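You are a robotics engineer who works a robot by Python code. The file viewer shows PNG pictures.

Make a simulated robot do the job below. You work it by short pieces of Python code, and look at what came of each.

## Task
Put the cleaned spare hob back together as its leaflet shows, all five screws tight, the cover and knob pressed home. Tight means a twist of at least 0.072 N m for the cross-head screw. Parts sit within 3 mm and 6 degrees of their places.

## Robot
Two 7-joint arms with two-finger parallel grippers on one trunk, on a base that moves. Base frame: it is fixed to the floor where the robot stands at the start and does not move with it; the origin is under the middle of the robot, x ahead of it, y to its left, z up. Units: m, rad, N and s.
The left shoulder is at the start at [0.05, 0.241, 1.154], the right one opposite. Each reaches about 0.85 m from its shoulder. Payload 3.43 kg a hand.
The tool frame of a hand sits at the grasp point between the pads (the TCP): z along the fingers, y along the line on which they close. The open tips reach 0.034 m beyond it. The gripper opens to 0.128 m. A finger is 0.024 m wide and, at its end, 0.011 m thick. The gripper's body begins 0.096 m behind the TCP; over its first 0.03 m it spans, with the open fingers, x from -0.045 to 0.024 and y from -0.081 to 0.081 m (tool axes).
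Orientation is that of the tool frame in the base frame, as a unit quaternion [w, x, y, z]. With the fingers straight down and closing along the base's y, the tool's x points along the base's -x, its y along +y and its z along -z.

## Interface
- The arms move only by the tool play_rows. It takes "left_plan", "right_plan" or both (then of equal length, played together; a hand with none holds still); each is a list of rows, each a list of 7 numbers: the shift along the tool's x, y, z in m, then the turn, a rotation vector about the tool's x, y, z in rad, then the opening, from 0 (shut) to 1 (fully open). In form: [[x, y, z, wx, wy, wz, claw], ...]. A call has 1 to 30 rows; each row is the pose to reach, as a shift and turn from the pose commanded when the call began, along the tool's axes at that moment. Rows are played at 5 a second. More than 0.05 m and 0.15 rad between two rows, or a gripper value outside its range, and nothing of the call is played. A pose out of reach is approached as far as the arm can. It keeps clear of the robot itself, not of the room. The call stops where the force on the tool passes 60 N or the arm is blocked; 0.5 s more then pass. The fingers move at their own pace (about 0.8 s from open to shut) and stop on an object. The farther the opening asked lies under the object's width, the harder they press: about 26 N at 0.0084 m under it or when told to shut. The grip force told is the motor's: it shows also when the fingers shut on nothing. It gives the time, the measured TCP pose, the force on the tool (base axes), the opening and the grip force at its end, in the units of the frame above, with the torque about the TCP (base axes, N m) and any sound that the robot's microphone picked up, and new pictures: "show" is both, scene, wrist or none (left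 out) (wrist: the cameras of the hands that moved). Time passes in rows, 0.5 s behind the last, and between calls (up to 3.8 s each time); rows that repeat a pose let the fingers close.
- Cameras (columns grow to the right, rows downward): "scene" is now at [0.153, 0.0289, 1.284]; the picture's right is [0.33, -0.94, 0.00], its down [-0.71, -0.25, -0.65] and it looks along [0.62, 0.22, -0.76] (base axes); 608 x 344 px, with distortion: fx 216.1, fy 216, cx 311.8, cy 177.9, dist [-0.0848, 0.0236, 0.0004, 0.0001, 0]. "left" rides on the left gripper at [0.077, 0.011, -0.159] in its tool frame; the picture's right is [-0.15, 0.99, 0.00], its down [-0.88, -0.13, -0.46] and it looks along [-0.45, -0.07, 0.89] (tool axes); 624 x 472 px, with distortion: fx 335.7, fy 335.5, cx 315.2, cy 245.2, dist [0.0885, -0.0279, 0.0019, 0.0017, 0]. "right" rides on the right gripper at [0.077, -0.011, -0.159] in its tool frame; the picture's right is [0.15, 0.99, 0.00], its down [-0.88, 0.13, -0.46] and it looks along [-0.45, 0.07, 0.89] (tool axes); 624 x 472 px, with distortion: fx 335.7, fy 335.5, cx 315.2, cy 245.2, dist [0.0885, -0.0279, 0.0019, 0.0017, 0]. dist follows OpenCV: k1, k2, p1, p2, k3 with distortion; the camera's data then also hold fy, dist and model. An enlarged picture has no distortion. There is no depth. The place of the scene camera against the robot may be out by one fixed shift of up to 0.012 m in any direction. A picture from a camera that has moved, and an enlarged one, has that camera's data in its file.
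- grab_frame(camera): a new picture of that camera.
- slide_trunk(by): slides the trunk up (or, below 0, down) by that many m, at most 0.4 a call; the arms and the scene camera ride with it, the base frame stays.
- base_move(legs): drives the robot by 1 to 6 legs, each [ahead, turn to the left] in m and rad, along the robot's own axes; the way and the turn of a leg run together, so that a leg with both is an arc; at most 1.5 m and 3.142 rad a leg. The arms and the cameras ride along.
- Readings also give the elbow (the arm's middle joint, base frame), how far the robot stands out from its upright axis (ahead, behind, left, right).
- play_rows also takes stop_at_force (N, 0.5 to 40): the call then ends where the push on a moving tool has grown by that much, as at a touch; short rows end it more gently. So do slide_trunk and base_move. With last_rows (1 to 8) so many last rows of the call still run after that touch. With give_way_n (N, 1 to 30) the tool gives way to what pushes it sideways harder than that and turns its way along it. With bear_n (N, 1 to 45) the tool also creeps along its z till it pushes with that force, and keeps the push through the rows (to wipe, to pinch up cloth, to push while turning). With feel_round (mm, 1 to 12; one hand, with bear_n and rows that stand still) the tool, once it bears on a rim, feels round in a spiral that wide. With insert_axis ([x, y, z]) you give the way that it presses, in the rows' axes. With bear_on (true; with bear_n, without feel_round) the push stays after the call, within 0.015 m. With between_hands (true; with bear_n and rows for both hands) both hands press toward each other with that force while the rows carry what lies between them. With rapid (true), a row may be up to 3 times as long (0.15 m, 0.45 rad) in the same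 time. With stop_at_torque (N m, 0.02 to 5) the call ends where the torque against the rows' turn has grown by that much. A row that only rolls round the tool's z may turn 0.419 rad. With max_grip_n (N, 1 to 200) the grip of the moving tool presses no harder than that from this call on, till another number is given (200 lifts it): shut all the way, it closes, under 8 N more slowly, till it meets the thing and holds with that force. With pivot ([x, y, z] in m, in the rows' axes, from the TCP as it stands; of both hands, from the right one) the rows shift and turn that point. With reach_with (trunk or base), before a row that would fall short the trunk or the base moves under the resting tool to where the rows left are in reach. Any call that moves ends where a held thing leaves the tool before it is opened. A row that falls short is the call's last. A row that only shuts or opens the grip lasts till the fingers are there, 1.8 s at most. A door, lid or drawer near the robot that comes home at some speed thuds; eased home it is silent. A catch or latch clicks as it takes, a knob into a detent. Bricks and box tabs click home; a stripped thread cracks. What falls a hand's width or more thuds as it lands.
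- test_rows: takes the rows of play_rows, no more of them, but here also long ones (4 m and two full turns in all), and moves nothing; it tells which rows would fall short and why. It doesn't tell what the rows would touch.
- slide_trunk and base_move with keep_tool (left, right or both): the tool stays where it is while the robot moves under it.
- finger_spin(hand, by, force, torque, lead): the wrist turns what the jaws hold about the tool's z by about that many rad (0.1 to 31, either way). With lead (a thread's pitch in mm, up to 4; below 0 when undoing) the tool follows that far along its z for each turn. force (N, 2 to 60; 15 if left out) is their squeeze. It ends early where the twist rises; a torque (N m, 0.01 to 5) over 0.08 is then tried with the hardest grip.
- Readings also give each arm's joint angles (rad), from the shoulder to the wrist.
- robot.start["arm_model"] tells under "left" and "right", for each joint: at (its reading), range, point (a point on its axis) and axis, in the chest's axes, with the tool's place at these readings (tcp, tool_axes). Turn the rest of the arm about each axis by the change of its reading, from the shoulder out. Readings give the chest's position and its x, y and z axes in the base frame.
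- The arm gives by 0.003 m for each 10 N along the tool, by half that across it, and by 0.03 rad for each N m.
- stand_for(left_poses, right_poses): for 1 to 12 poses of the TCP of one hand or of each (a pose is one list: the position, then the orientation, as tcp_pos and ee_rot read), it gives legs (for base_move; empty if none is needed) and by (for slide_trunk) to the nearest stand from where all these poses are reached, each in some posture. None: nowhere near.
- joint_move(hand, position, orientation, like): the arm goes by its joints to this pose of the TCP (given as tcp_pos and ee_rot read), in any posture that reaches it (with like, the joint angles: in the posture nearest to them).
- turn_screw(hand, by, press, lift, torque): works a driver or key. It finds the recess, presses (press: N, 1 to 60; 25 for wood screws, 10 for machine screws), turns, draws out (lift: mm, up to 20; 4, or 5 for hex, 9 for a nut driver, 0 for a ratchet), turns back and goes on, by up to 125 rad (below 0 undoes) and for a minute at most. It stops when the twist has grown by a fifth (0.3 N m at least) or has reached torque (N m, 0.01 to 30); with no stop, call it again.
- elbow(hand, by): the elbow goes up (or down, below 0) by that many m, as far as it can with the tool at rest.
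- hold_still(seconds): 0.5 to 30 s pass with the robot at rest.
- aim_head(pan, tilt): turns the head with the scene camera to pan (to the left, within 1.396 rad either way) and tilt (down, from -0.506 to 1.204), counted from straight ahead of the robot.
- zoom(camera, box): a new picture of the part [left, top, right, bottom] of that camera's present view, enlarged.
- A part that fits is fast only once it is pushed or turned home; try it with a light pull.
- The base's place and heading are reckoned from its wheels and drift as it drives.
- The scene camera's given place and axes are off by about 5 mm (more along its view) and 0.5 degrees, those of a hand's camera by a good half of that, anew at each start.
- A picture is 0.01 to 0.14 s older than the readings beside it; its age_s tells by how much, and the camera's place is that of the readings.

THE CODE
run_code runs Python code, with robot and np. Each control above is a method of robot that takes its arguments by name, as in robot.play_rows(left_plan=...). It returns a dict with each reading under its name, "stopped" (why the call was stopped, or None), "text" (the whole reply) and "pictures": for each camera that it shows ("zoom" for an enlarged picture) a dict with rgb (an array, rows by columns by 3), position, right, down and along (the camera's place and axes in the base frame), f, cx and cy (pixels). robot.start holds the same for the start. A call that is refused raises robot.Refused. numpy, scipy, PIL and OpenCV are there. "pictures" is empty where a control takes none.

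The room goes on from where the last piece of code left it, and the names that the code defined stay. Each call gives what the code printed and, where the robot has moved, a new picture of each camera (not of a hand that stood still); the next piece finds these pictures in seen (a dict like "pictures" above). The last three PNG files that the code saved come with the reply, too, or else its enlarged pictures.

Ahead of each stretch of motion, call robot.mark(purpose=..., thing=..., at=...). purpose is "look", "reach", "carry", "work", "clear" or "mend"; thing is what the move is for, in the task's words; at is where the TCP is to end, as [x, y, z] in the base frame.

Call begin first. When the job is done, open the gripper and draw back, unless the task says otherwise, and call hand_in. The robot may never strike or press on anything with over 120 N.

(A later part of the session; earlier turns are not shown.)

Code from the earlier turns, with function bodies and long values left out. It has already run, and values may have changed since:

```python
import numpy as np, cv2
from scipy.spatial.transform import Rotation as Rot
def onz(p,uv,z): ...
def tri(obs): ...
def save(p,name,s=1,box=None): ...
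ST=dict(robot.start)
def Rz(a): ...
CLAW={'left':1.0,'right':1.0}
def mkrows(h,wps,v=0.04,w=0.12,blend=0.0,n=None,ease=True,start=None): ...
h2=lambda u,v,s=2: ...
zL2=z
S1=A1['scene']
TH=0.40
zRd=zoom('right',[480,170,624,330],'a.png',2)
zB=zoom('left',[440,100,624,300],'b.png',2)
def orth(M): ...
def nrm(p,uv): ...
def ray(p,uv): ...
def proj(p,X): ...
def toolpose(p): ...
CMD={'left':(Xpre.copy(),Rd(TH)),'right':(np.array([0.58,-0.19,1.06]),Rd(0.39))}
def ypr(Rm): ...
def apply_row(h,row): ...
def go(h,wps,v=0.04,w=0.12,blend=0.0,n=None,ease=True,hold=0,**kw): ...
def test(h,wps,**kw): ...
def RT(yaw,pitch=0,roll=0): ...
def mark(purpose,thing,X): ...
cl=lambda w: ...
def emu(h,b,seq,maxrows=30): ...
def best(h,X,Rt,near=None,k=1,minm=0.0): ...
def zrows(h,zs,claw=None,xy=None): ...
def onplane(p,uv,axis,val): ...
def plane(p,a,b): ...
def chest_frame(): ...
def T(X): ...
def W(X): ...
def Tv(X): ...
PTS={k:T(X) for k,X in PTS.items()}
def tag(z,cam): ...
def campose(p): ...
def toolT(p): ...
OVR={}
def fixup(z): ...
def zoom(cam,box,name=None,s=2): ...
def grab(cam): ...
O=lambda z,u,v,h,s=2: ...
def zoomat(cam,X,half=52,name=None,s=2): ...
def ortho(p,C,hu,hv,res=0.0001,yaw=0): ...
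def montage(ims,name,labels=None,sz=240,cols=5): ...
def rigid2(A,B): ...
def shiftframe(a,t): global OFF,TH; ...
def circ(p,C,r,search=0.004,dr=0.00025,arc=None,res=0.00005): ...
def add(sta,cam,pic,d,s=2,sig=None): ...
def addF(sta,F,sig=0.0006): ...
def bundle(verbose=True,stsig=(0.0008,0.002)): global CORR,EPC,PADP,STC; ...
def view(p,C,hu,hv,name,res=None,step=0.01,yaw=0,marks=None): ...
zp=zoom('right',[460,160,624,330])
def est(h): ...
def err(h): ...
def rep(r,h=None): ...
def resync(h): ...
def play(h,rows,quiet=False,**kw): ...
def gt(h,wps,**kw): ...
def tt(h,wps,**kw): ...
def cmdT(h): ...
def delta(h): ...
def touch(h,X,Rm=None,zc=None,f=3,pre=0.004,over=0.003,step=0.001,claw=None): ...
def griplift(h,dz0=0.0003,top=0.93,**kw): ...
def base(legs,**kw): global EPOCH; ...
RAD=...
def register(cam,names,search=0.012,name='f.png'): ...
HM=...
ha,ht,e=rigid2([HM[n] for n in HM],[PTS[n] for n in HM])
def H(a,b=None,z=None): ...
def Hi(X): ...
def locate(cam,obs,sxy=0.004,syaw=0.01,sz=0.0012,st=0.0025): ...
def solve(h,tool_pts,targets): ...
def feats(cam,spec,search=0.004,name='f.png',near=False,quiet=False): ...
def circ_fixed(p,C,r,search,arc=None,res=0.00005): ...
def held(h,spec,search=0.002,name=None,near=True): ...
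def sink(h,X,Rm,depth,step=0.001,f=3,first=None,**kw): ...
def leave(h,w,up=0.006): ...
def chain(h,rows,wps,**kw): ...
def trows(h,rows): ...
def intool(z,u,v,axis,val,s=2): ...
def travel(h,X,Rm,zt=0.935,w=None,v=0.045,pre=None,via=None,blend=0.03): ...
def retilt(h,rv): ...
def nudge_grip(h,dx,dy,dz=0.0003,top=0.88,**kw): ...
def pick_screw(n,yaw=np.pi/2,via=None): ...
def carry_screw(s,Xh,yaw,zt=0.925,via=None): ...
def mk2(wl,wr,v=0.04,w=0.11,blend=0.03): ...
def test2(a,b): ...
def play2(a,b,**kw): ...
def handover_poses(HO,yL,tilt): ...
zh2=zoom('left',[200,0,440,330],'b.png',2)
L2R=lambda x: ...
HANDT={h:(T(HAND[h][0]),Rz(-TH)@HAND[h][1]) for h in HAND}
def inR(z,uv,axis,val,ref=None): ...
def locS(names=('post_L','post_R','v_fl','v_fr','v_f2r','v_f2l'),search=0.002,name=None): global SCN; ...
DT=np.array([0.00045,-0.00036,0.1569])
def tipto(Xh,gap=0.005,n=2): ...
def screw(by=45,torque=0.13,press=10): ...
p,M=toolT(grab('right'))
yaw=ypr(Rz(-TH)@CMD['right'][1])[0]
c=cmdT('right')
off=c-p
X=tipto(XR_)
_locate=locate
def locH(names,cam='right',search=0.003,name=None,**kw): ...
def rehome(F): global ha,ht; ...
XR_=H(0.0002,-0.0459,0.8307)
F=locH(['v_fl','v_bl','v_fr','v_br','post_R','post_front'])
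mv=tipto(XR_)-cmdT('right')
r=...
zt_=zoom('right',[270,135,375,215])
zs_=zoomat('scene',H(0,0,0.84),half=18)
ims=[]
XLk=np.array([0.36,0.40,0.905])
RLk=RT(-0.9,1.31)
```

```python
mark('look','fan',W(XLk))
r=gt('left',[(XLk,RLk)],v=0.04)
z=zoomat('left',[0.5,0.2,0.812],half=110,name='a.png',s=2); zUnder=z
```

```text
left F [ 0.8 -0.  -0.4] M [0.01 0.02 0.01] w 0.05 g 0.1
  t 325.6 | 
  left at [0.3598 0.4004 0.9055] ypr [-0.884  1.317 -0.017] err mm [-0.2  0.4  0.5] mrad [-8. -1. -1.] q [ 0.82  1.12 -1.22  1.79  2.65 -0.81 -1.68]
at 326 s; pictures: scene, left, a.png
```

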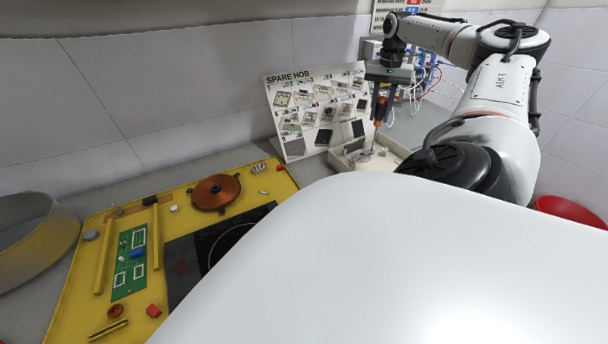

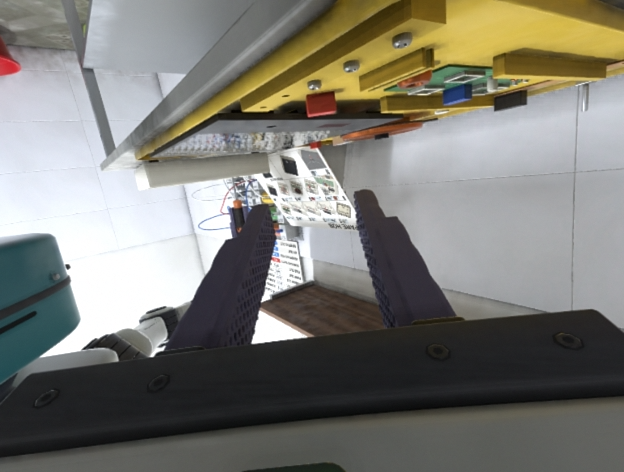

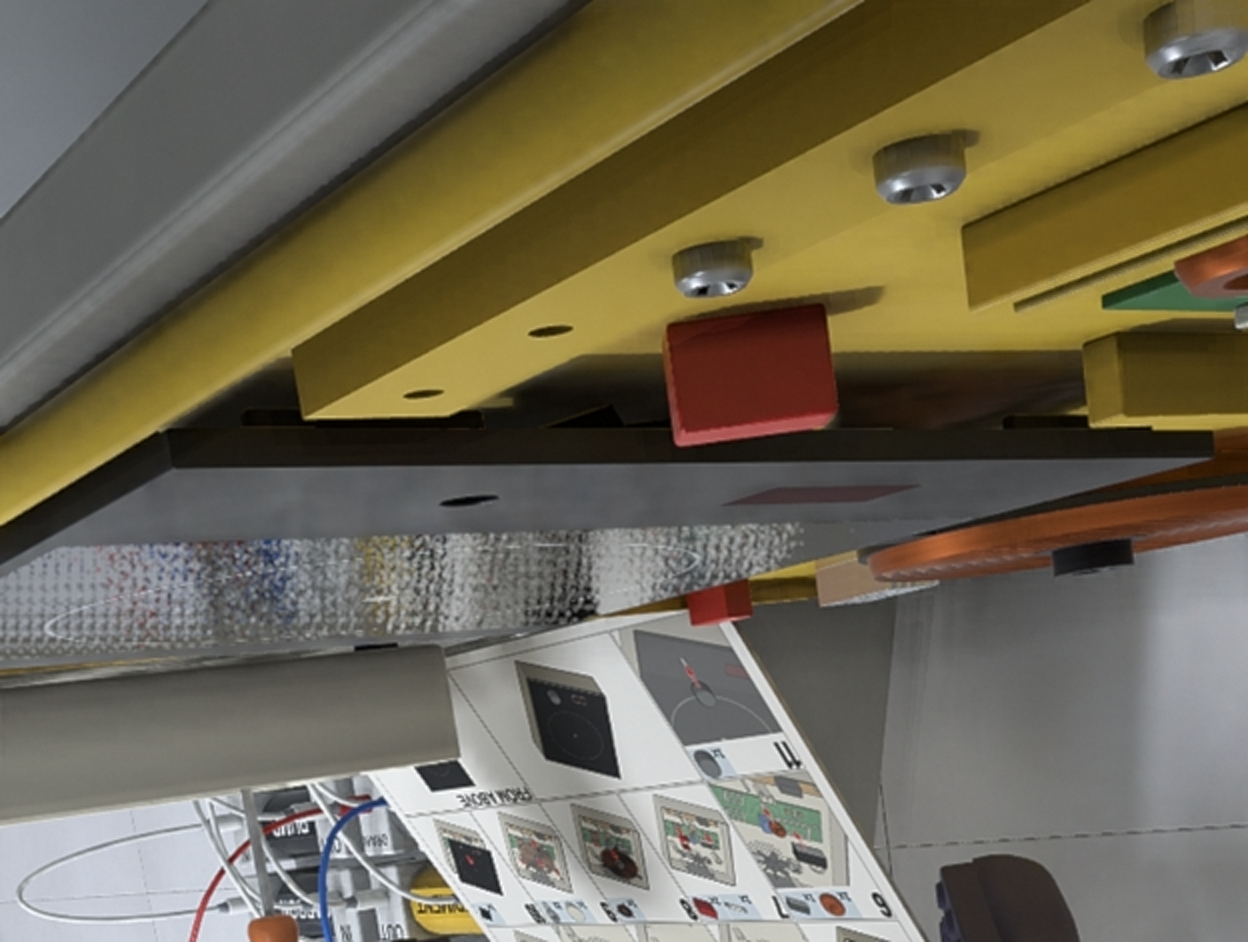

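```python
acc=[]
for k in range(8):
    z=zoom('left',[245,75,349,154]); acc.append(z['rgb'].astype(float))
im=np.mean(acc,0)/255; zU2=z
e=(np.clip(im*3.0,0,1)**0.7*255).astype(np.uint8)
save(e[130:330][::-1,::-1].copy(),'a.png',2)
acc=[]
for k in range(8):
    z=zoom('left',[305,75,409,154]); acc.append(z['rgb'].astype(float))
im=np.mean(acc,0)/255; e=(np.clip(im*3.0,0,1)**0.7*255).astype(np.uint8); save(e[130:330][::-1,::-1].copy(),'b.png',2)
print(campose(z)[0])
for uv in [(610,405),(545,428),(622,424),(245,410),(483,411),(1005,417),(1085,415)]: print(uv,O(zUnder,*uv,0.805),O(zUnder,*uv,0.812))
```

```text
[0.2637 0.5425 0.8707]
(610, 405) [0.4846 0.2206 0.805 ] [0.4611 0.2549 0.812 ]
(545, 428) [0.4819 0.2007 0.805 ] [0.4587 0.2371 0.812 ]
(622, 424) [0.4992 0.2025 0.805 ] [0.4742 0.2387 0.812 ]
(245, 410) [0.4091 0.2229 0.805 ] [0.3937 0.2569 0.812 ]
(483, 411) [0.4582 0.2178 0.805 ] [0.4375 0.2524 0.812 ]
(1005, 417) [0.6119 0.198  0.805 ] [0.5748 0.2347 0.812 ]
(1085, 415) [0.6397 0.1975 0.805 ] [0.5996 0.2342 0.812 ]
at 326 s; pictures: a.png, b.png
```

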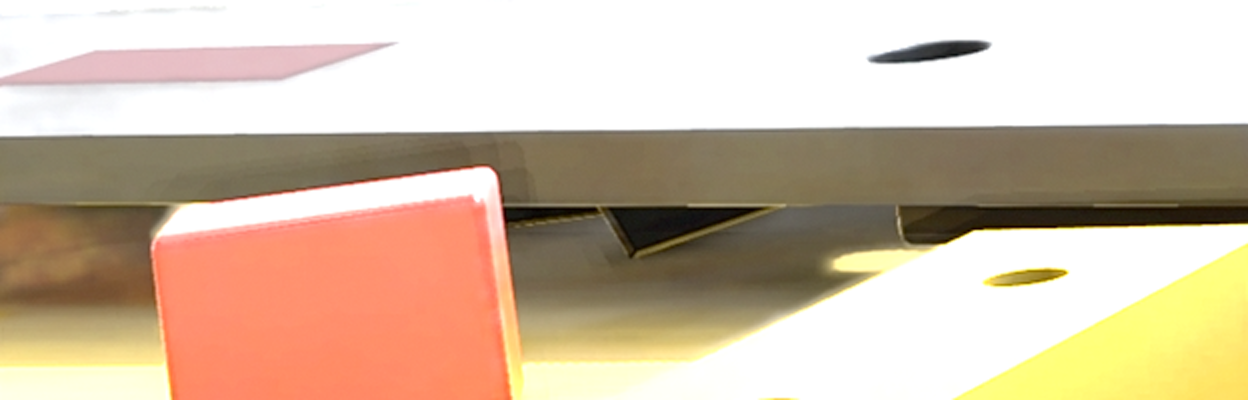

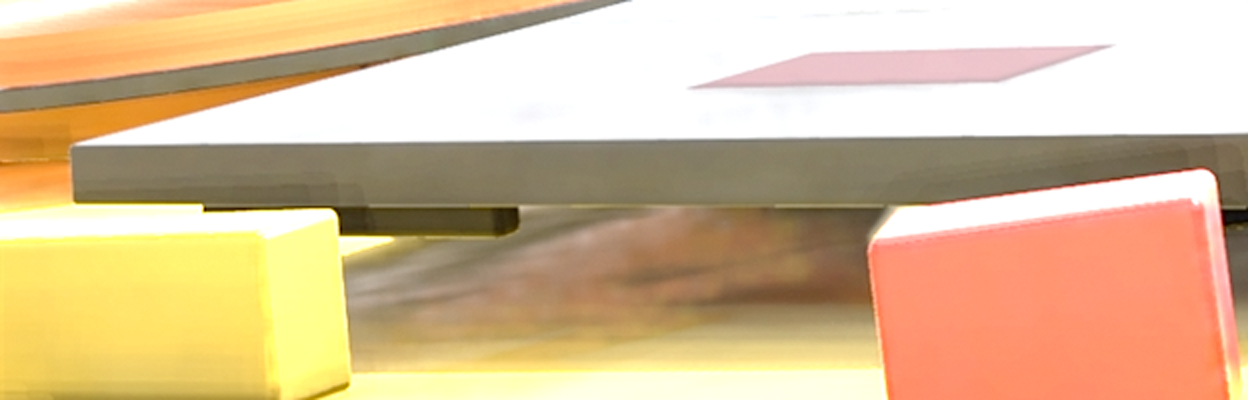

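```python
for n,a,b in [('front prong',(885,103),(272,309)),('back prong',(856,151),(298,312))]:
    print(n,tri([(zRd,h2(*a)),(zh2,h2(*b))]))
def onax(z,u,v,axis,val,s=2):
    o,d=ray(z,h2(u,v,s)); return o+d*(val-o[axis])/d[axis]
for n,uv in [('top front corner',(173,467)),('bottom front corner',(162,430)),('top back corner',(1212,456)),('bottom back corner',(1214,431))]: print(n,onax(zUnder,*uv,1,0.2497))
for uv in [(245,411),(483,411),(1005,417),(1180,428)]: print('lip',onax(zUnder,*uv,1,0.245))
print('rail ends',O(zB,266,216,0.817),O(zB,710,150,0.817),O(zB,243,215,0.817),O(zB,291,210,0.817))
print('corners',PTS['covFL'],PTS['covFR'],O(zh2,57,217,0.824),O(zh2,655,367,0.824))
print('rim right',O(zh2,350,385,0.816),'blade edge',O(zU2,623-633/2,329-257/2,0.8055,1),O(zU2,623-785/2,329-205/2,0.8055,1),O(zU2,623-505/2,329-227/2,0.8055,1),O(zU2,623-600/2,329-213/2,0.8055,1))
save(np.hstack([view(zRd,[0.462,-0.08,0.8155],0.025,0.035,None,res=0.00015),view(zh2,[0.462,-0.08,0.8155],0.025,0.035,None,res=0.00015)]),'a.png')
```

```text
front prong (array([ 0.4613, -0.0834,  0.8146]), [0.0013, 0.0013])
back prong (array([ 0.4719, -0.0836,  0.8134]), [0.0011, 0.0011])
top front corner [0.3837 0.2497 0.8185]
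bottom front corner [0.383  0.2497 0.8131]
top back corner [0.6217 0.2497 0.8243]
bottom back corner [0.6231 0.2497 0.8191]
lip [0.399  0.245  0.8097]
lip [0.4419 0.245  0.8105]
lip [0.5644 0.245  0.814 ]
lip [0.6176 0.245  0.8174]
rail ends [0.6286 0.0389 0.817 ] [0.629  0.1286 0.817 ] [0.6277 0.0342 0.817 ] [0.6281 0.044  0.817 ]
corners [0.6225 0.2488 0.8241] [ 0.6233 -0.0512  0.8241] [ 0.385  -0.0435  0.824 ] [ 0.6261 -0.0512  0.824 ]
rim right [ 0.5096 -0.129   0.816 ] blade edge [0.4819 0.2243 0.8055] [0.4785 0.2034 0.8055] [0.506  0.2099 0.8055] [0.4985 0.2046 0.8055]
at 326 s; pictures: a.png
```

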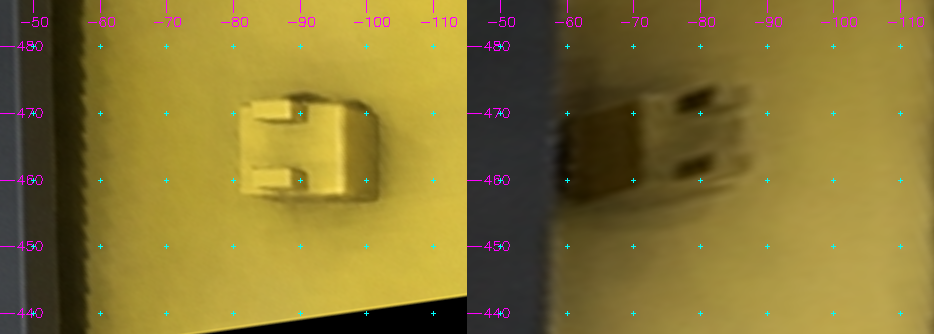

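```python
def handposes():
    return {h:(HANDT[h][0],Rz(TH)@HANDT[h][1]) for h in HANDT}
hp=handposes(); XLg,RLg=hp['left']; XRg,RRg=hp['right']; zL_=HANDT['left'][1][:,2]; zR_=HANDT['right'][1][:,2]
c=cmdT('right'); yaw=ypr(Rz(-TH)@CMD['right'][1])[0]
wr=[(c+[0,0,0.012],None),(c+[-0.003,0.003,0.03],None),([0.62,-0.38,1.04],RT(yaw+0.4)),([0.56,-0.22,1.04],RT(yaw+0.9)),(XRg,RRg)]
wl=[(XLg-0.075*zL_,RLg)]
a,b=mk2(wl,wr,v=0.035,w=0.11,blend=0.008)
p0,R0=CMD['right']; print([T(p0+R0@(np.array(x[:3])+Rot.from_rotvec(x[3:6]).apply(DT))).round(3).tolist() for x in b[:12]])
assert test2(a,b)
mark('carry','screwdriver',W(XRg))
r=play2(a,b)
zh2=zoom('left',[200,0,440,330],'a.png',1.5)
```

```text
[[0.677, -0.452, 0.844], [0.665, -0.437, 0.86], [0.65, -0.418, 0.868], [0.635, -0.4, 0.875], [0.62, -0.38, 0.882], [0.608, -0.349, 0.883], [0.596, -0.318, 0.883], [0.584, -0.286, 0.883], [0.572, -0.254, 0.883], [0.56, -0.222, 0.883], [0.547, -0.182, 0.88], [0.534, -0.142, 0.878]]
21 rows: every row is in reach
left F [-0.6  0.3  0.2] M [ 0.02  0.01 -0.02] w 0.05 g 0.0
right F [ 0.1 -0.1 -0.5] M [0.02 0.01 0.01] w 0.0331 g 25.6
  t 330.4 | 
  left at [0.4141 0.1779 1.0569] ypr [-0.887  0.934 -0.013] err mm [ 0.6 -0.8  1.5] mrad [-5.  6.  2.] q [ 1.73  0.58 -1.54  2.18  1.62 -0.66  0.17]
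  right at [0.4612 0.1164 1.0064] ypr [ 0.677 -0.007  0.573] err mm [ 0.1 -1.3  0.5] mrad [ 3. -3. -1.] q [ 1.04  1.13 -0.73  2.19  1.94 -1.52  0.96]
at 330 s; pictures: scene, right, left, a.png
```

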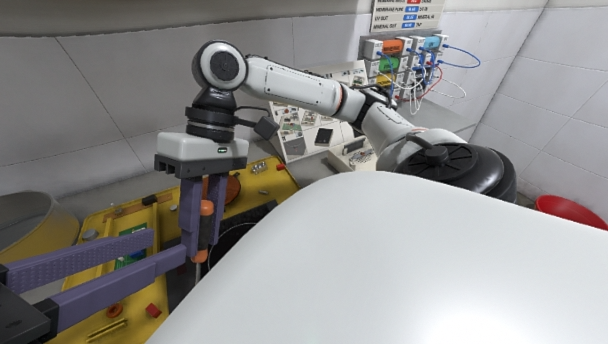

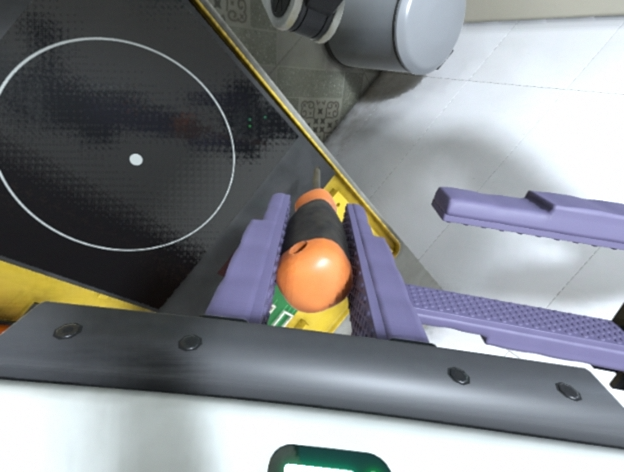

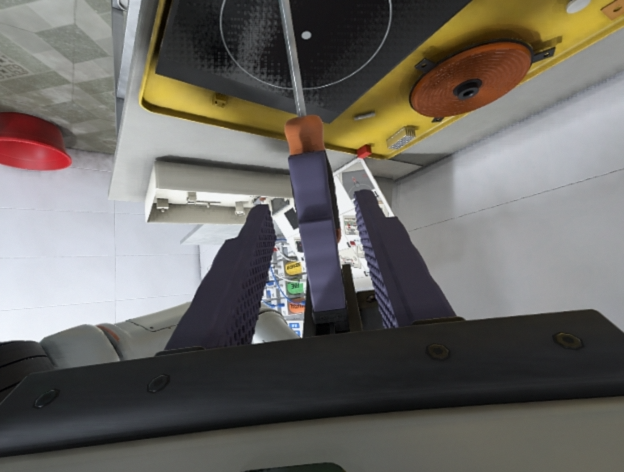

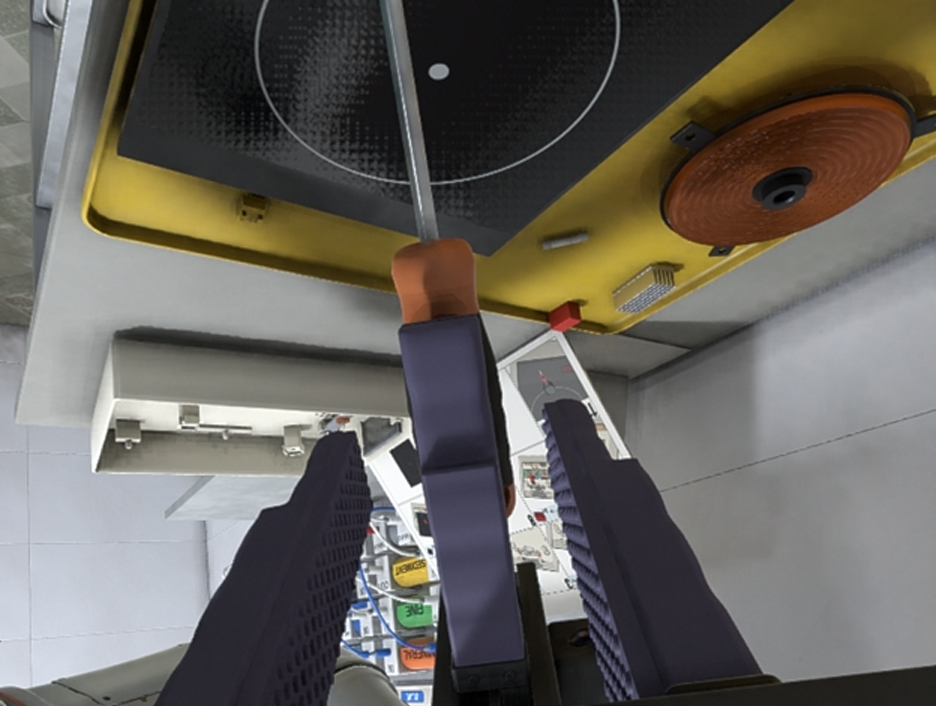

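```python
def left_takes():
    mark('reach','screwdriver',W(XLg)); w=CLAW['left']
    r=play('left',[[0,0,d,0,0,0,w] for d in (0.012,0.037,0.06,0.072,0.0755)]+[[0,0,0.0755,0,0,0,0.0]]); rep(r,'right')
    assert ST['left_gripper_width']>0.031 and ST['left_grasp_force']>20
left_takes()
a=zoom('right',[220,120,420,330])['rgb']; b=zoom('left',[200,60,440,330])['rgb']; save(np.hstack([a,b]),'a.png')
```

```text
left F [-1.4 -1.7  0.2] M [-0.05  0.01  0.02] w 0.0329 g 26.0
  t 332.8 | 
  left at [0.4514 0.1305 1.0114] ypr [-0.892  0.932 -0.011] err mm [ 0.2 -0.7  0.9] mrad [-2.  6. -0.] q [ 1.66  0.37 -1.64  2.06  1.36 -0.59  0.34]
right F [ 2.2  0.6 -1.6] M [ 0.03 -0.01 -0.06] w 0.0331 g 26.2
  t 332.8 |
at 333 s; pictures: scene, left, a.png
```

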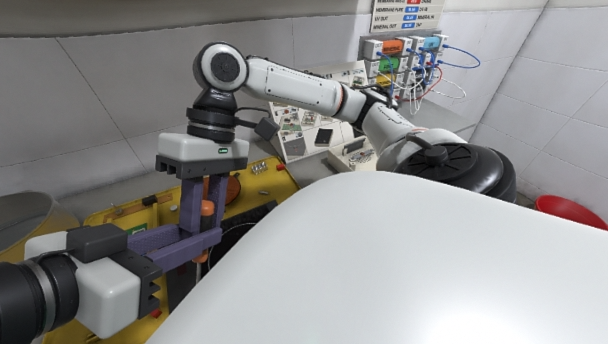

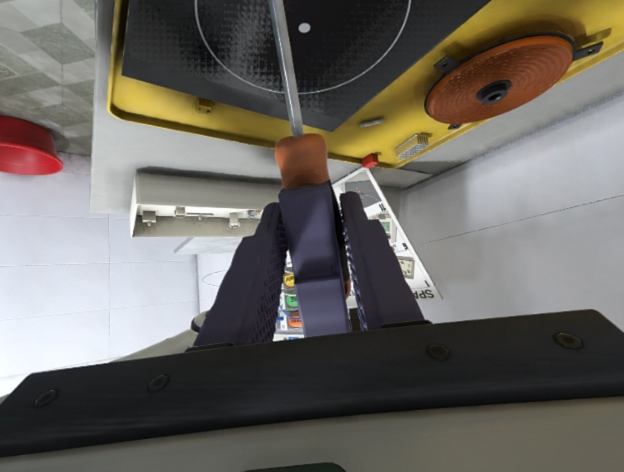

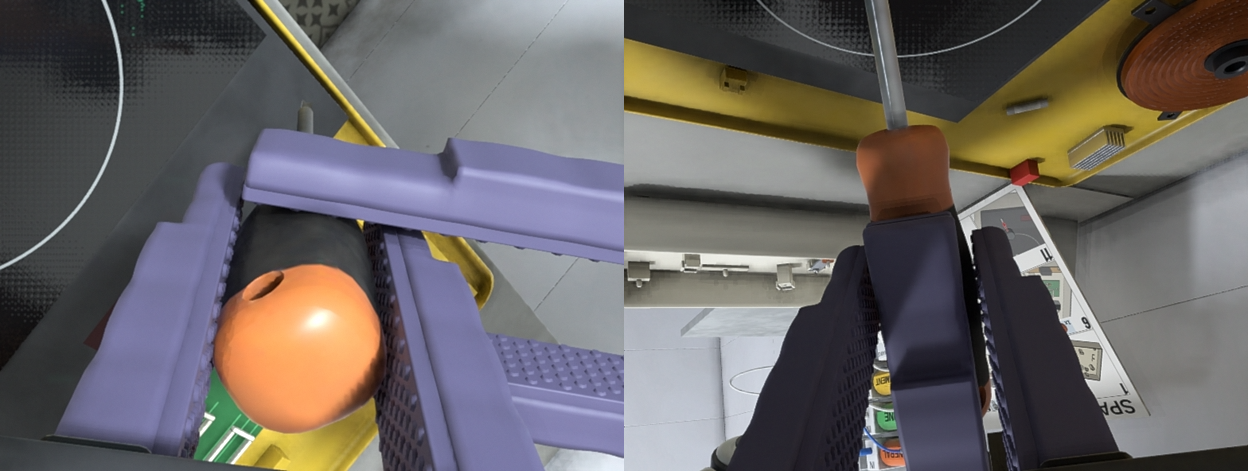

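```python
def right_lets_go():
    p,Rm=CMD['right']; mark('clear','screwdriver',p+Rm@[0,0,-0.105]); w=cl(0.046)
    return play('right',[[0,0,d,0,0,0,w] for d in (0,-0.012,-0.045,-0.08,-0.105)])
r=right_lets_go(); assert ST['left_gripper_width']>0.031
XWt=np.array([0.22,0.44,1.05])
wl=[([0.36,0.30,1.03],None),(XWt,None)]
wr=[([0.52,0.13,1.06],None,0.03),([0.505,0.266,0.93],RT(np.pi/2),0.004),([0.505,0.266,0.875],None)]
a,b=mk2(wl,wr,v=0.03,blend=0.03)
def gaps(a,b):
    out=[]
    for x,y in zip(a,b):
        pl=CMD['left'][0]+CMD['left'][1]@np.array(x[:3]); pr=CMD['right'][0]+CMD['right'][1]@np.array(y[:3]); Mr=CMD['right'][1]@Rot.from_rotvec(y[3:6]).as_matrix(); Ml=CMD['left'][1]@Rot.from_rotvec(x[3:6]).as_matrix()
        A=[pl+Ml@np.array(q) for q in [(-0.055,0,0.014),(0,0,0.02),(0.15,0,0.03),(0,0,-0.1)]]; B=[pr+Mr@np.array(q) for q in [(0,0,0.034),(0,0,-0.03),(0,0.08,-0.11),(0,-0.08,-0.11),(0.077,0,-0.16)]]
        out.append(round(min(np.linalg.norm(i-j) for i in A for j in B),3))
    return out
print(gaps(a,b)); assert test2(a,b)
mark('reach','cover',W([0.505,0.266,0.853]))
r=play2(a,b)
z=zoom('right',[130,60,500,330],'a.png',2)
```

```text
right F [-1.2 -0.   0.1] M [ 0.01  0.01 -0.03] w 0.0453 g 0.0
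  t 334.7 | 
  right at [0.4975 0.0723 1.0934] ypr [ 0.676 -0.007  0.574] err mm [ 0.  -1.7 -0.7] mrad [ 4. -3. -1.] q [ 1.21  1.16 -0.61  2.01  2.14 -1.76  0.93]
[np.float64(0.024), np.float64(0.044), np.float64(0.068), np.float64(0.09), np.float64(0.112), np.float64(0.126), np.float64(0.122), np.float64(0.123), np.float64(0.128), np.float64(0.138), np.float64(0.152), np.float64(0.169), np.float64(0.195), np.float64(0.23), np.float64(0.247)]
15 rows: every row is in reach
left F [-0.6 -0.1 -0.5] M [0. 0. 0.] w 0.0326 g 26.1
right F [-0.8 -0.3  0.3] M [ 0.02 -0.01 -0.01] w 0.0126 g 0.0
  t 338.7 | 
  left at [0.2199 0.4391 1.0514] ypr [-0.893  0.933 -0.007] err mm [-0.1 -0.9  1.4] mrad [-2.  4.  1.] q [ 1.5   1.65 -1.33  2.16  2.47 -1.2  -1.07]
  right at [0.5053 0.2651 0.8744] ypr [ 1.57  -0.005 -0.001] err mm [ 0.3 -0.9 -0.6] mrad [-5. -0. -1.] q [ 1.32  0.4  -1.35  1.63  1.35 -1.7   0.22]
at 339 s; pictures: scene, right, left, a.png
```

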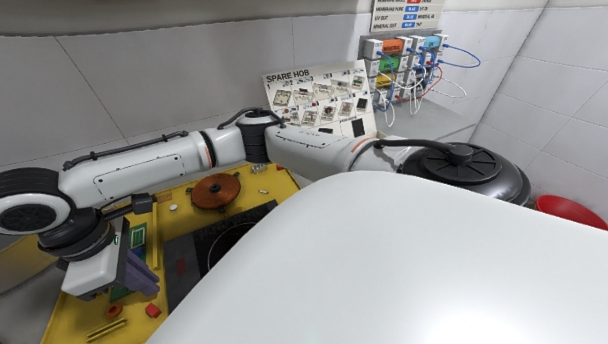

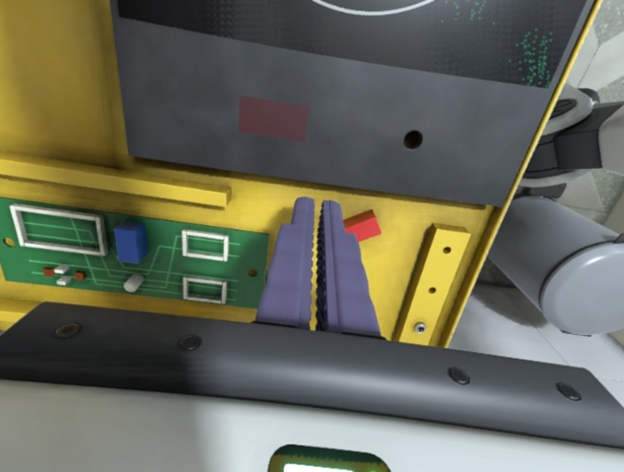

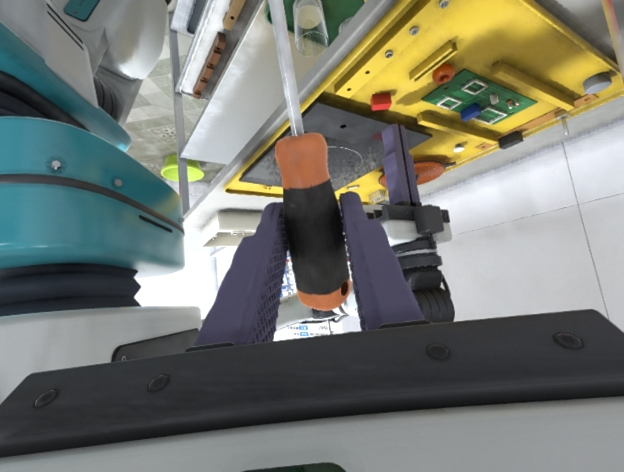

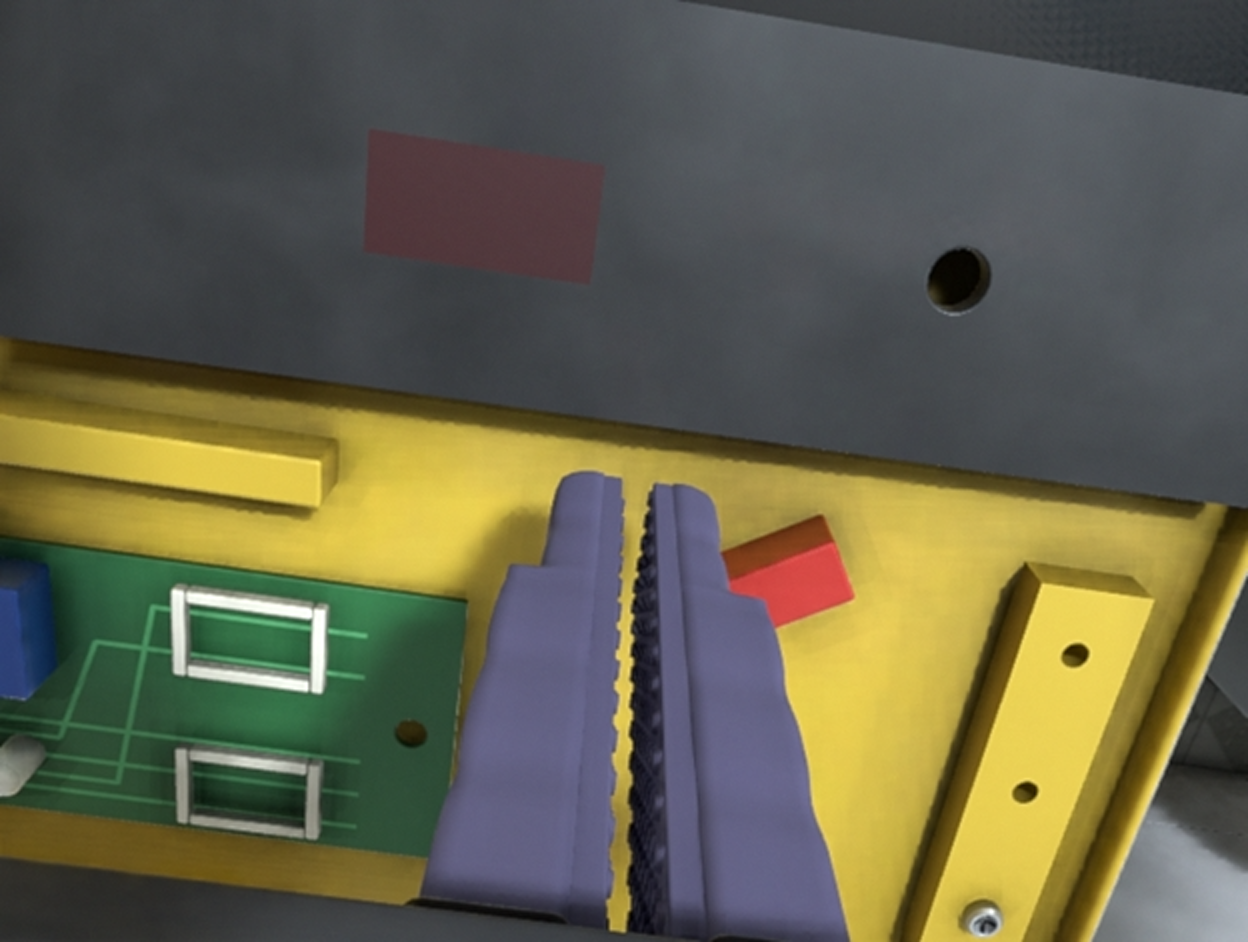

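```python
print(PTS['covHole'],'edge',O(z,300,377,0.823),O(z,900,460,0.823),'corner',onz(grab('right'),(503,207),0.822))
F=feats('right',{'covHole':0.005,'mbHnear':0.0037,'sc3':0.00285},search=0.003,name='f.png'); addF('R11',F)
dl,dy=delta('right'); print(dl)
mark('work','cover',W([0.505,0.205,0.852]))
z0=0.8518-dl[2]; c=cmdT('right')
rows=mkrows('right',[(W([c[0],c[1],z0]),None,None)],v=0.012,start=CMD['right'])
r=play('right',rows,quiet=True)
p,Rm=CMD['right']; ds=list(np.arange(0.003,0.0615,0.0035))
r=play('right',[[float(x) for x in Rm.T@Rz(TH)@[0,-d,0]]+[0,0,0,CLAW['right']] for d in ds],stop_at_force=9)
z=zoom('right',[130,60,500,330],'a.png',2)
```

```text
[0.4521 0.2144 0.8216] edge [0.5686 0.2476 0.823 ] [0.455  0.2466 0.823 ] corner [0.3833 0.2464 0.822 ]
  covHole    [0.4529 0.213  0.8216] d=[ 0.82 -1.41] r=5.27 q=6.3
  mbHnear    [0.5453 0.3316 0.807 ] d=[ 0.28 -0.92] r=3.51 q=6.6
  sc3        [0.4057 0.3556 0.8206] d=[-1.27 -0.38] r=2.85 q=9.9
[-0.0004 -0.002   0.0001]
right F [-0.4  0.1 -0.3] M [-0.02 -0.   -0.01] w 0.0037 g 0.1
  t 343.1 | stopped in row 15 (right hand): the force on the tool changed by as much as was asked; the commanded pose now lies on the row's line, as far along as the tool got
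  right at [0.5059 0.2227 0.8516] ypr [1.571 0.002 0.002] err mm [ 0.9 -0.  -0.1] mrad [ 2.  2. -0.] q [ 1.26  0.54 -1.38  1.78  1.32 -1.65  0.24]
at 343 s; pictures: scene, right, f.png, a.png
```

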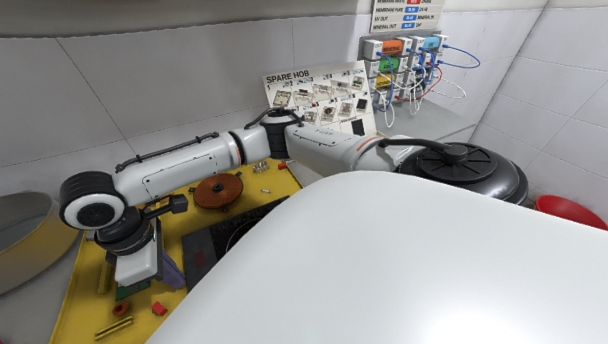

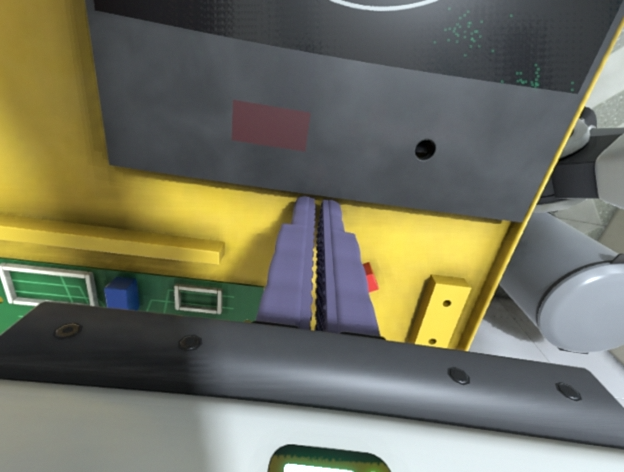

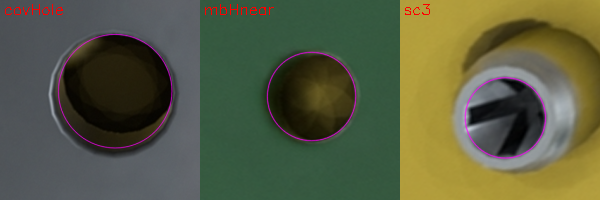

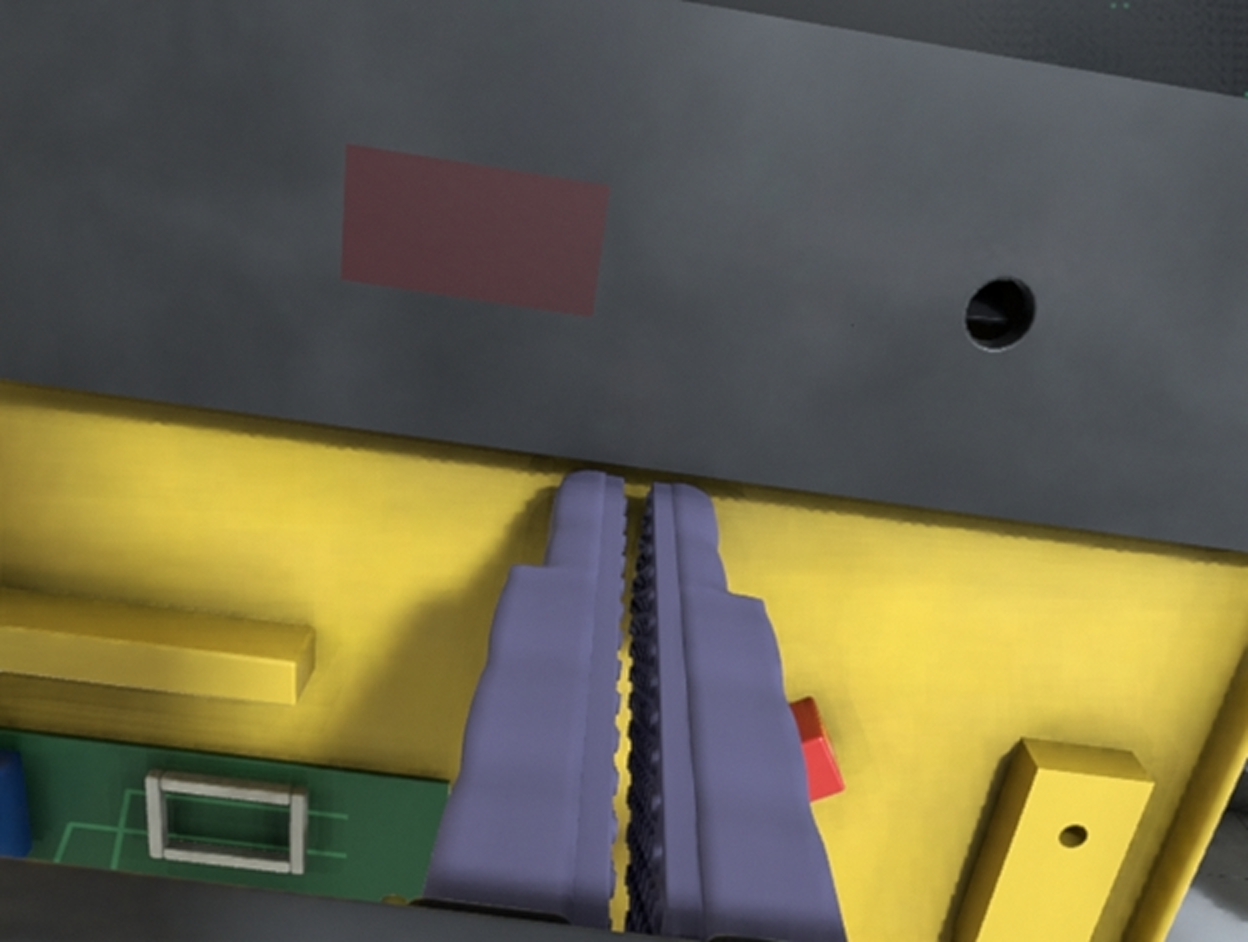

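```python
import inspect
print(cmdT('right')); print(cmdT('left'))
from PIL import Image
for c in ['scene','right','left']:
    r=robot.grab_frame(camera=c)
    Image.fromarray(r['pictures'][c]['rgb']).save(f'g_{c}.png')
print(r['text'][:1500])
```

```text
<lambda> (z, u, v, h, s=2)
[0.505  0.2227 0.8517]
[0.22 0.44 1.05]
taken
at 343 s; pictures: g_scene.png, g_right.png, g_left.png
```

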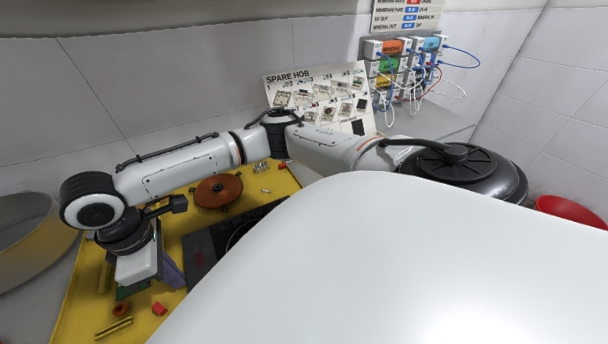

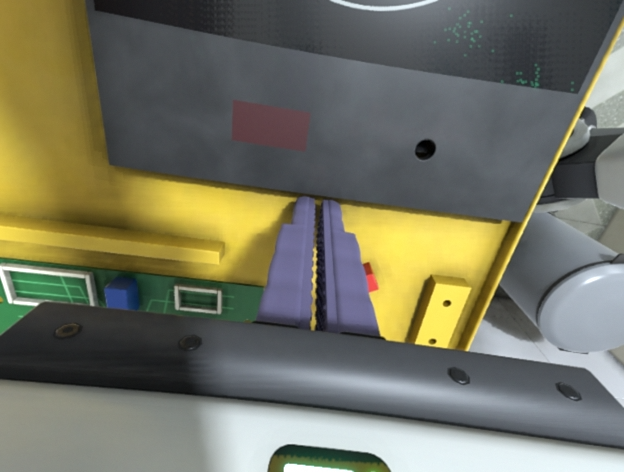

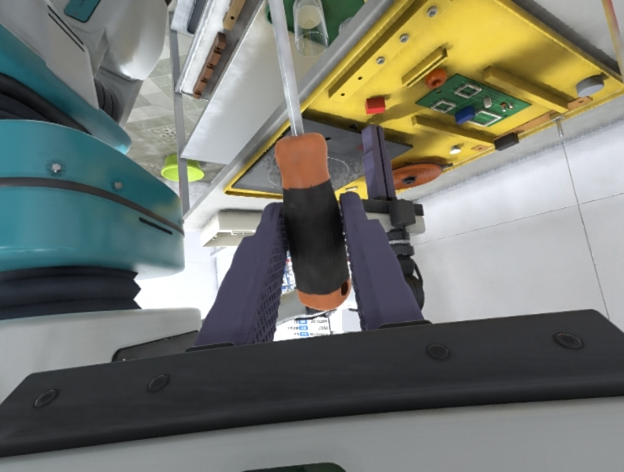

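```python
z1=zoom('right',[385,110,465,190],'a.png')
z2=zoom('left',[320,90,440,180],'b.png')
z3=zoom('right',[240,150,420,260],'c.png')
```

```text
at 343 s; pictures: a.png, b.png, c.png
```

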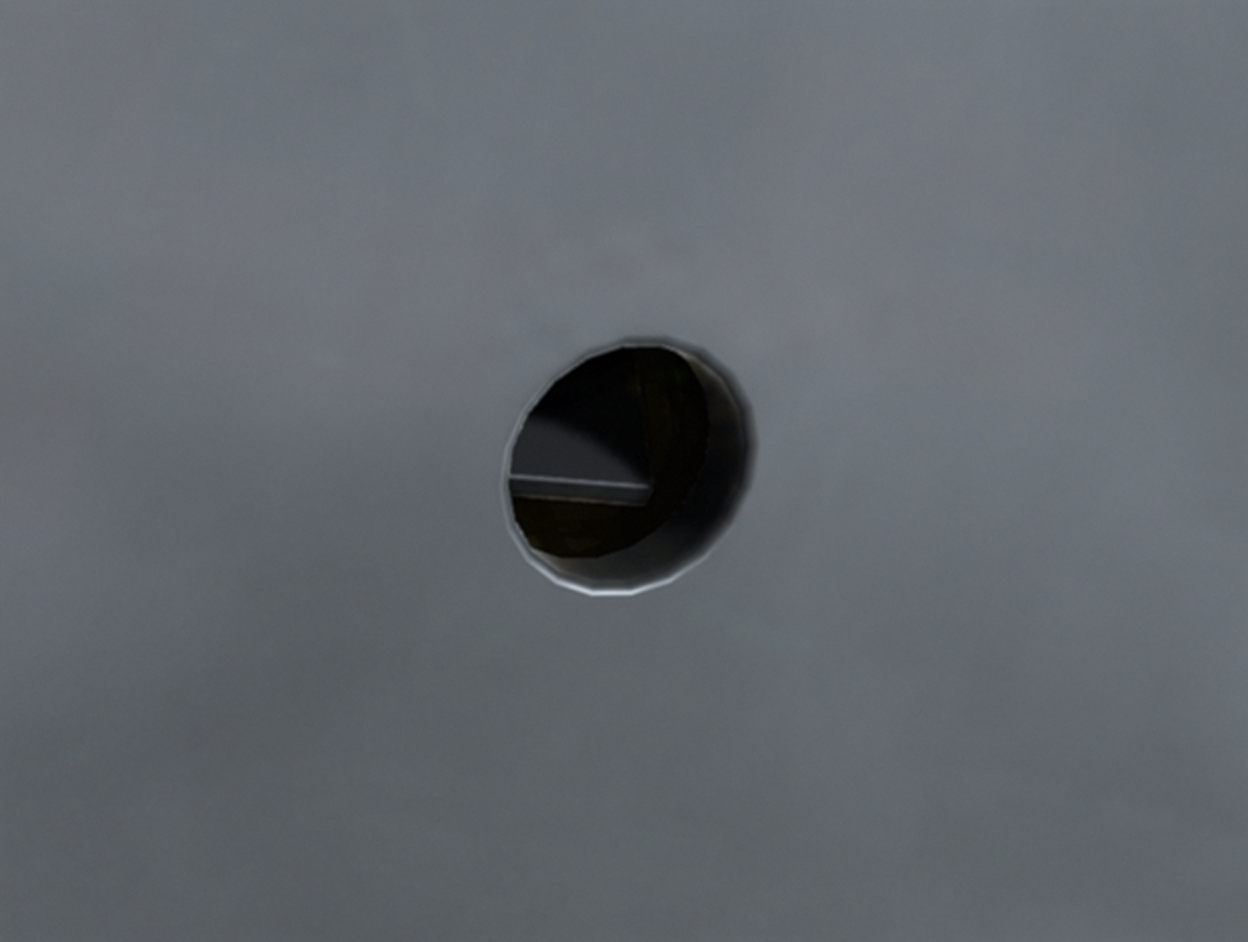

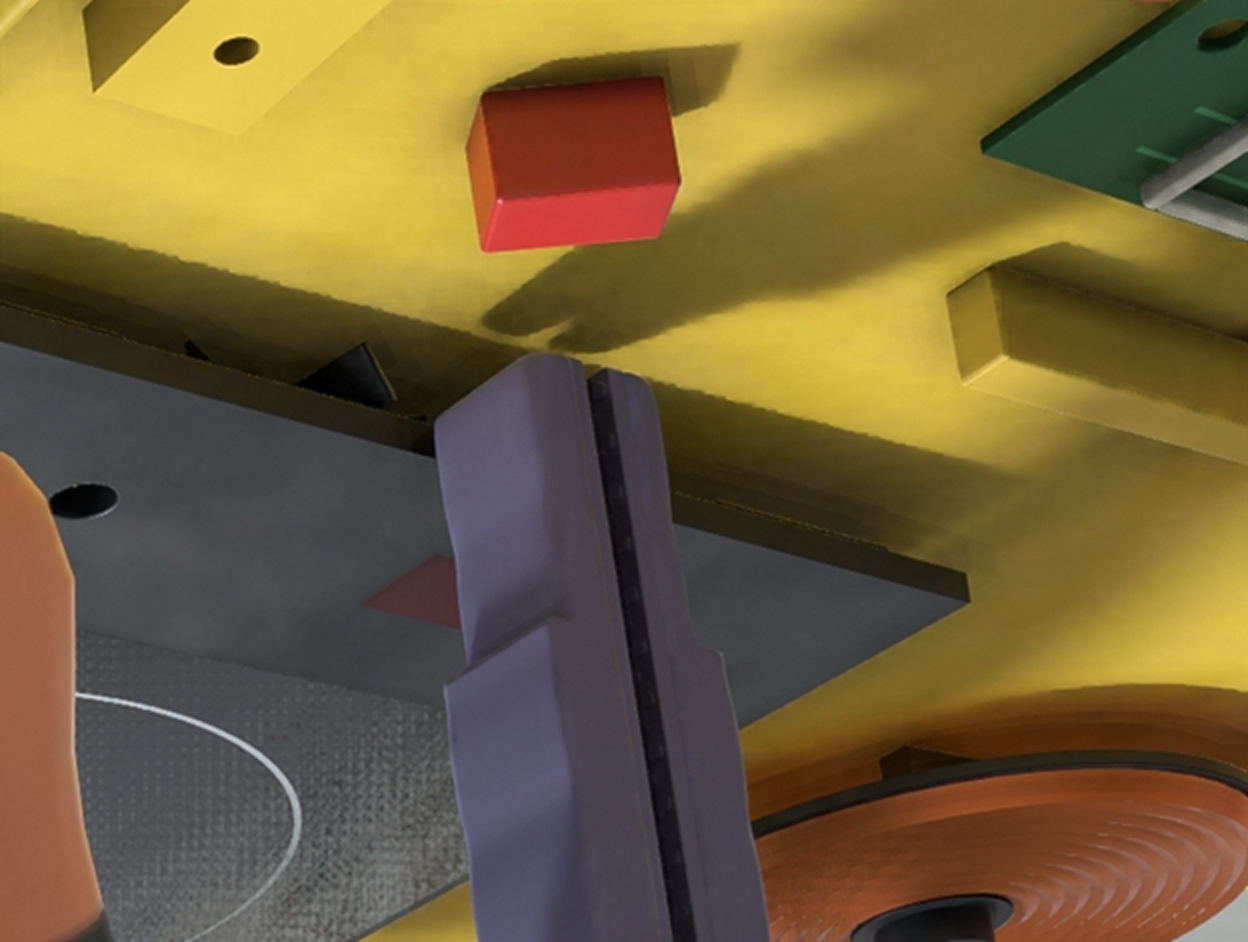

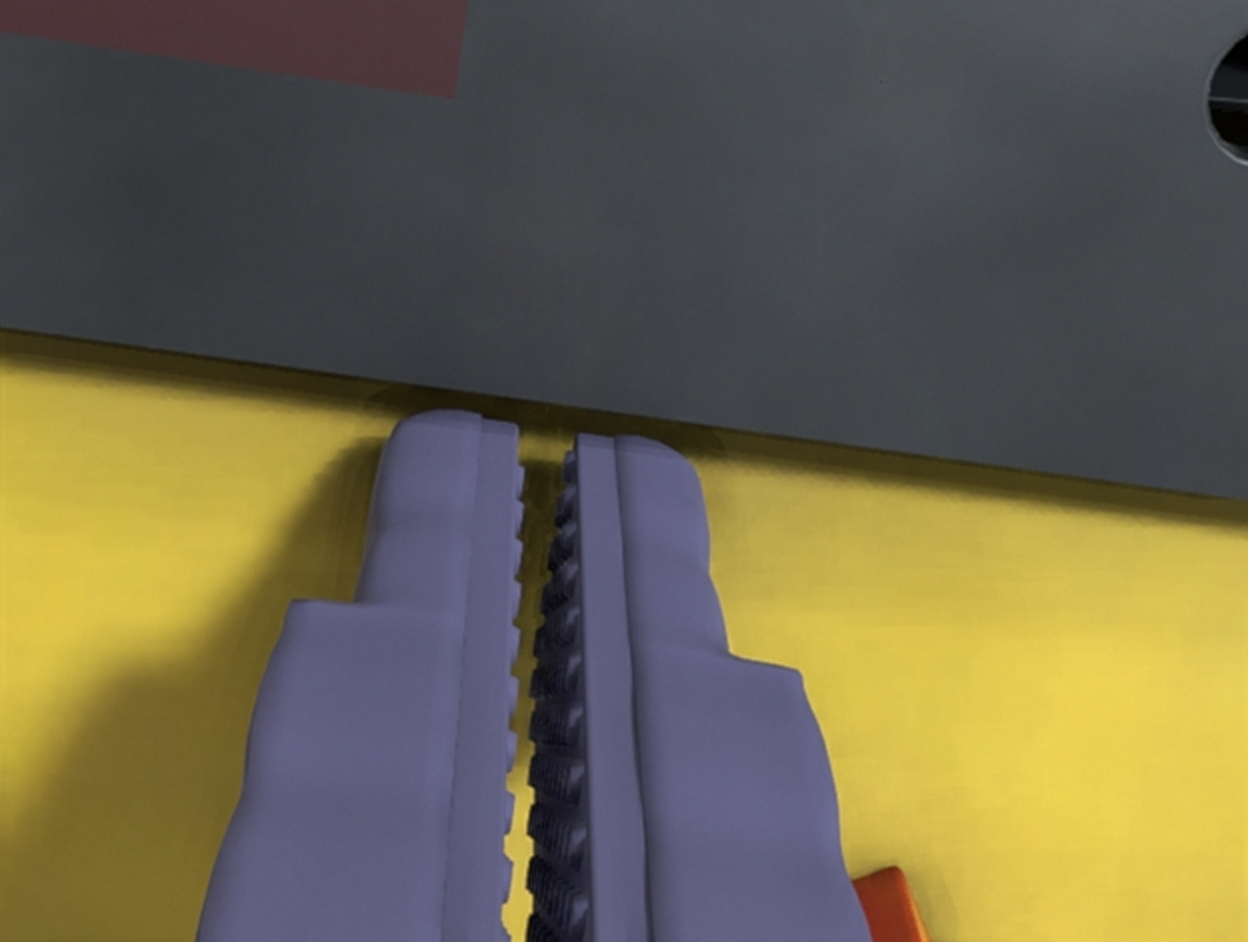

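```python
for z in [0.805,0.807,0.809,0.812]:
    print(z,'L', O(z2,365,343,z), O(z2,397,400,z), O(z2,188,342,z), 'R',O(z1,652,487,z),O(z1,510,477,z),O(z1,637,380,z))
print('cover corner L', O(z2,968,600,0.823), O(z2,965,573,0.8175))
print('hole L',O(z2,84,500,0.823),'hole R',O(z1,632,468,0.823))
print('capA', O(z2,483,250,0.8215),O(z2,662,235,0.8215),O(z2,680,180,0.8215),O(z2,497,198,0.8215))
print('rail', O(z2,1003,357,0.817),O(z2,962,384,0.817))
print('rack hole', O(z2,236,50,0.8155))
print('mbH', O(z2,1222,33,0.807))
z4=zoom('left',[332,112,368,140],'a.png')
```

```text
0.805 L [0.4836 0.2088 0.805 ] [0.5003 0.1968 0.805 ] [0.4567 0.1984 0.805 ] R [0.4458 0.176  0.805 ] [0.453  0.1766 0.805 ] [0.4481 0.171  0.805 ]
0.807 L [0.481  0.2115 0.807 ] [0.4976 0.1996 0.807 ] [0.4543 0.2012 0.807 ] R [0.4464 0.1757 0.807 ] [0.4536 0.1763 0.807 ] [0.4487 0.1708 0.807 ]
0.809 L [0.4784 0.2141 0.809 ] [0.4948 0.2024 0.809 ] [0.4519 0.2039 0.809 ] R [0.4471 0.1754 0.809 ] [0.4543 0.176  0.809 ] [0.4494 0.1705 0.809 ]
0.812 L [0.4745 0.2182 0.812 ] [0.4907 0.2066 0.812 ] [0.4483 0.2081 0.812 ] R [0.4482 0.1749 0.812 ] [0.4552 0.1755 0.812 ] [0.4504 0.1701 0.812 ]
cover corner L [0.623  0.2054 0.823 ] [0.624  0.205  0.8175]
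hole L [0.4482 0.1787 0.823 ] hole R [0.4531 0.1725 0.823 ]
capA [0.4618 0.2572 0.8215] [0.4838 0.2702 0.8215] [0.476  0.2816 0.8215] [0.4546 0.268  0.8215]
rail [0.5687 0.2604 0.817 ] [0.5691 0.2518 0.817 ]
rack hole [0.4061 0.2734 0.8155]
mbH [0.5429 0.3228 0.807 ]
at 343 s; pictures: a.png
```

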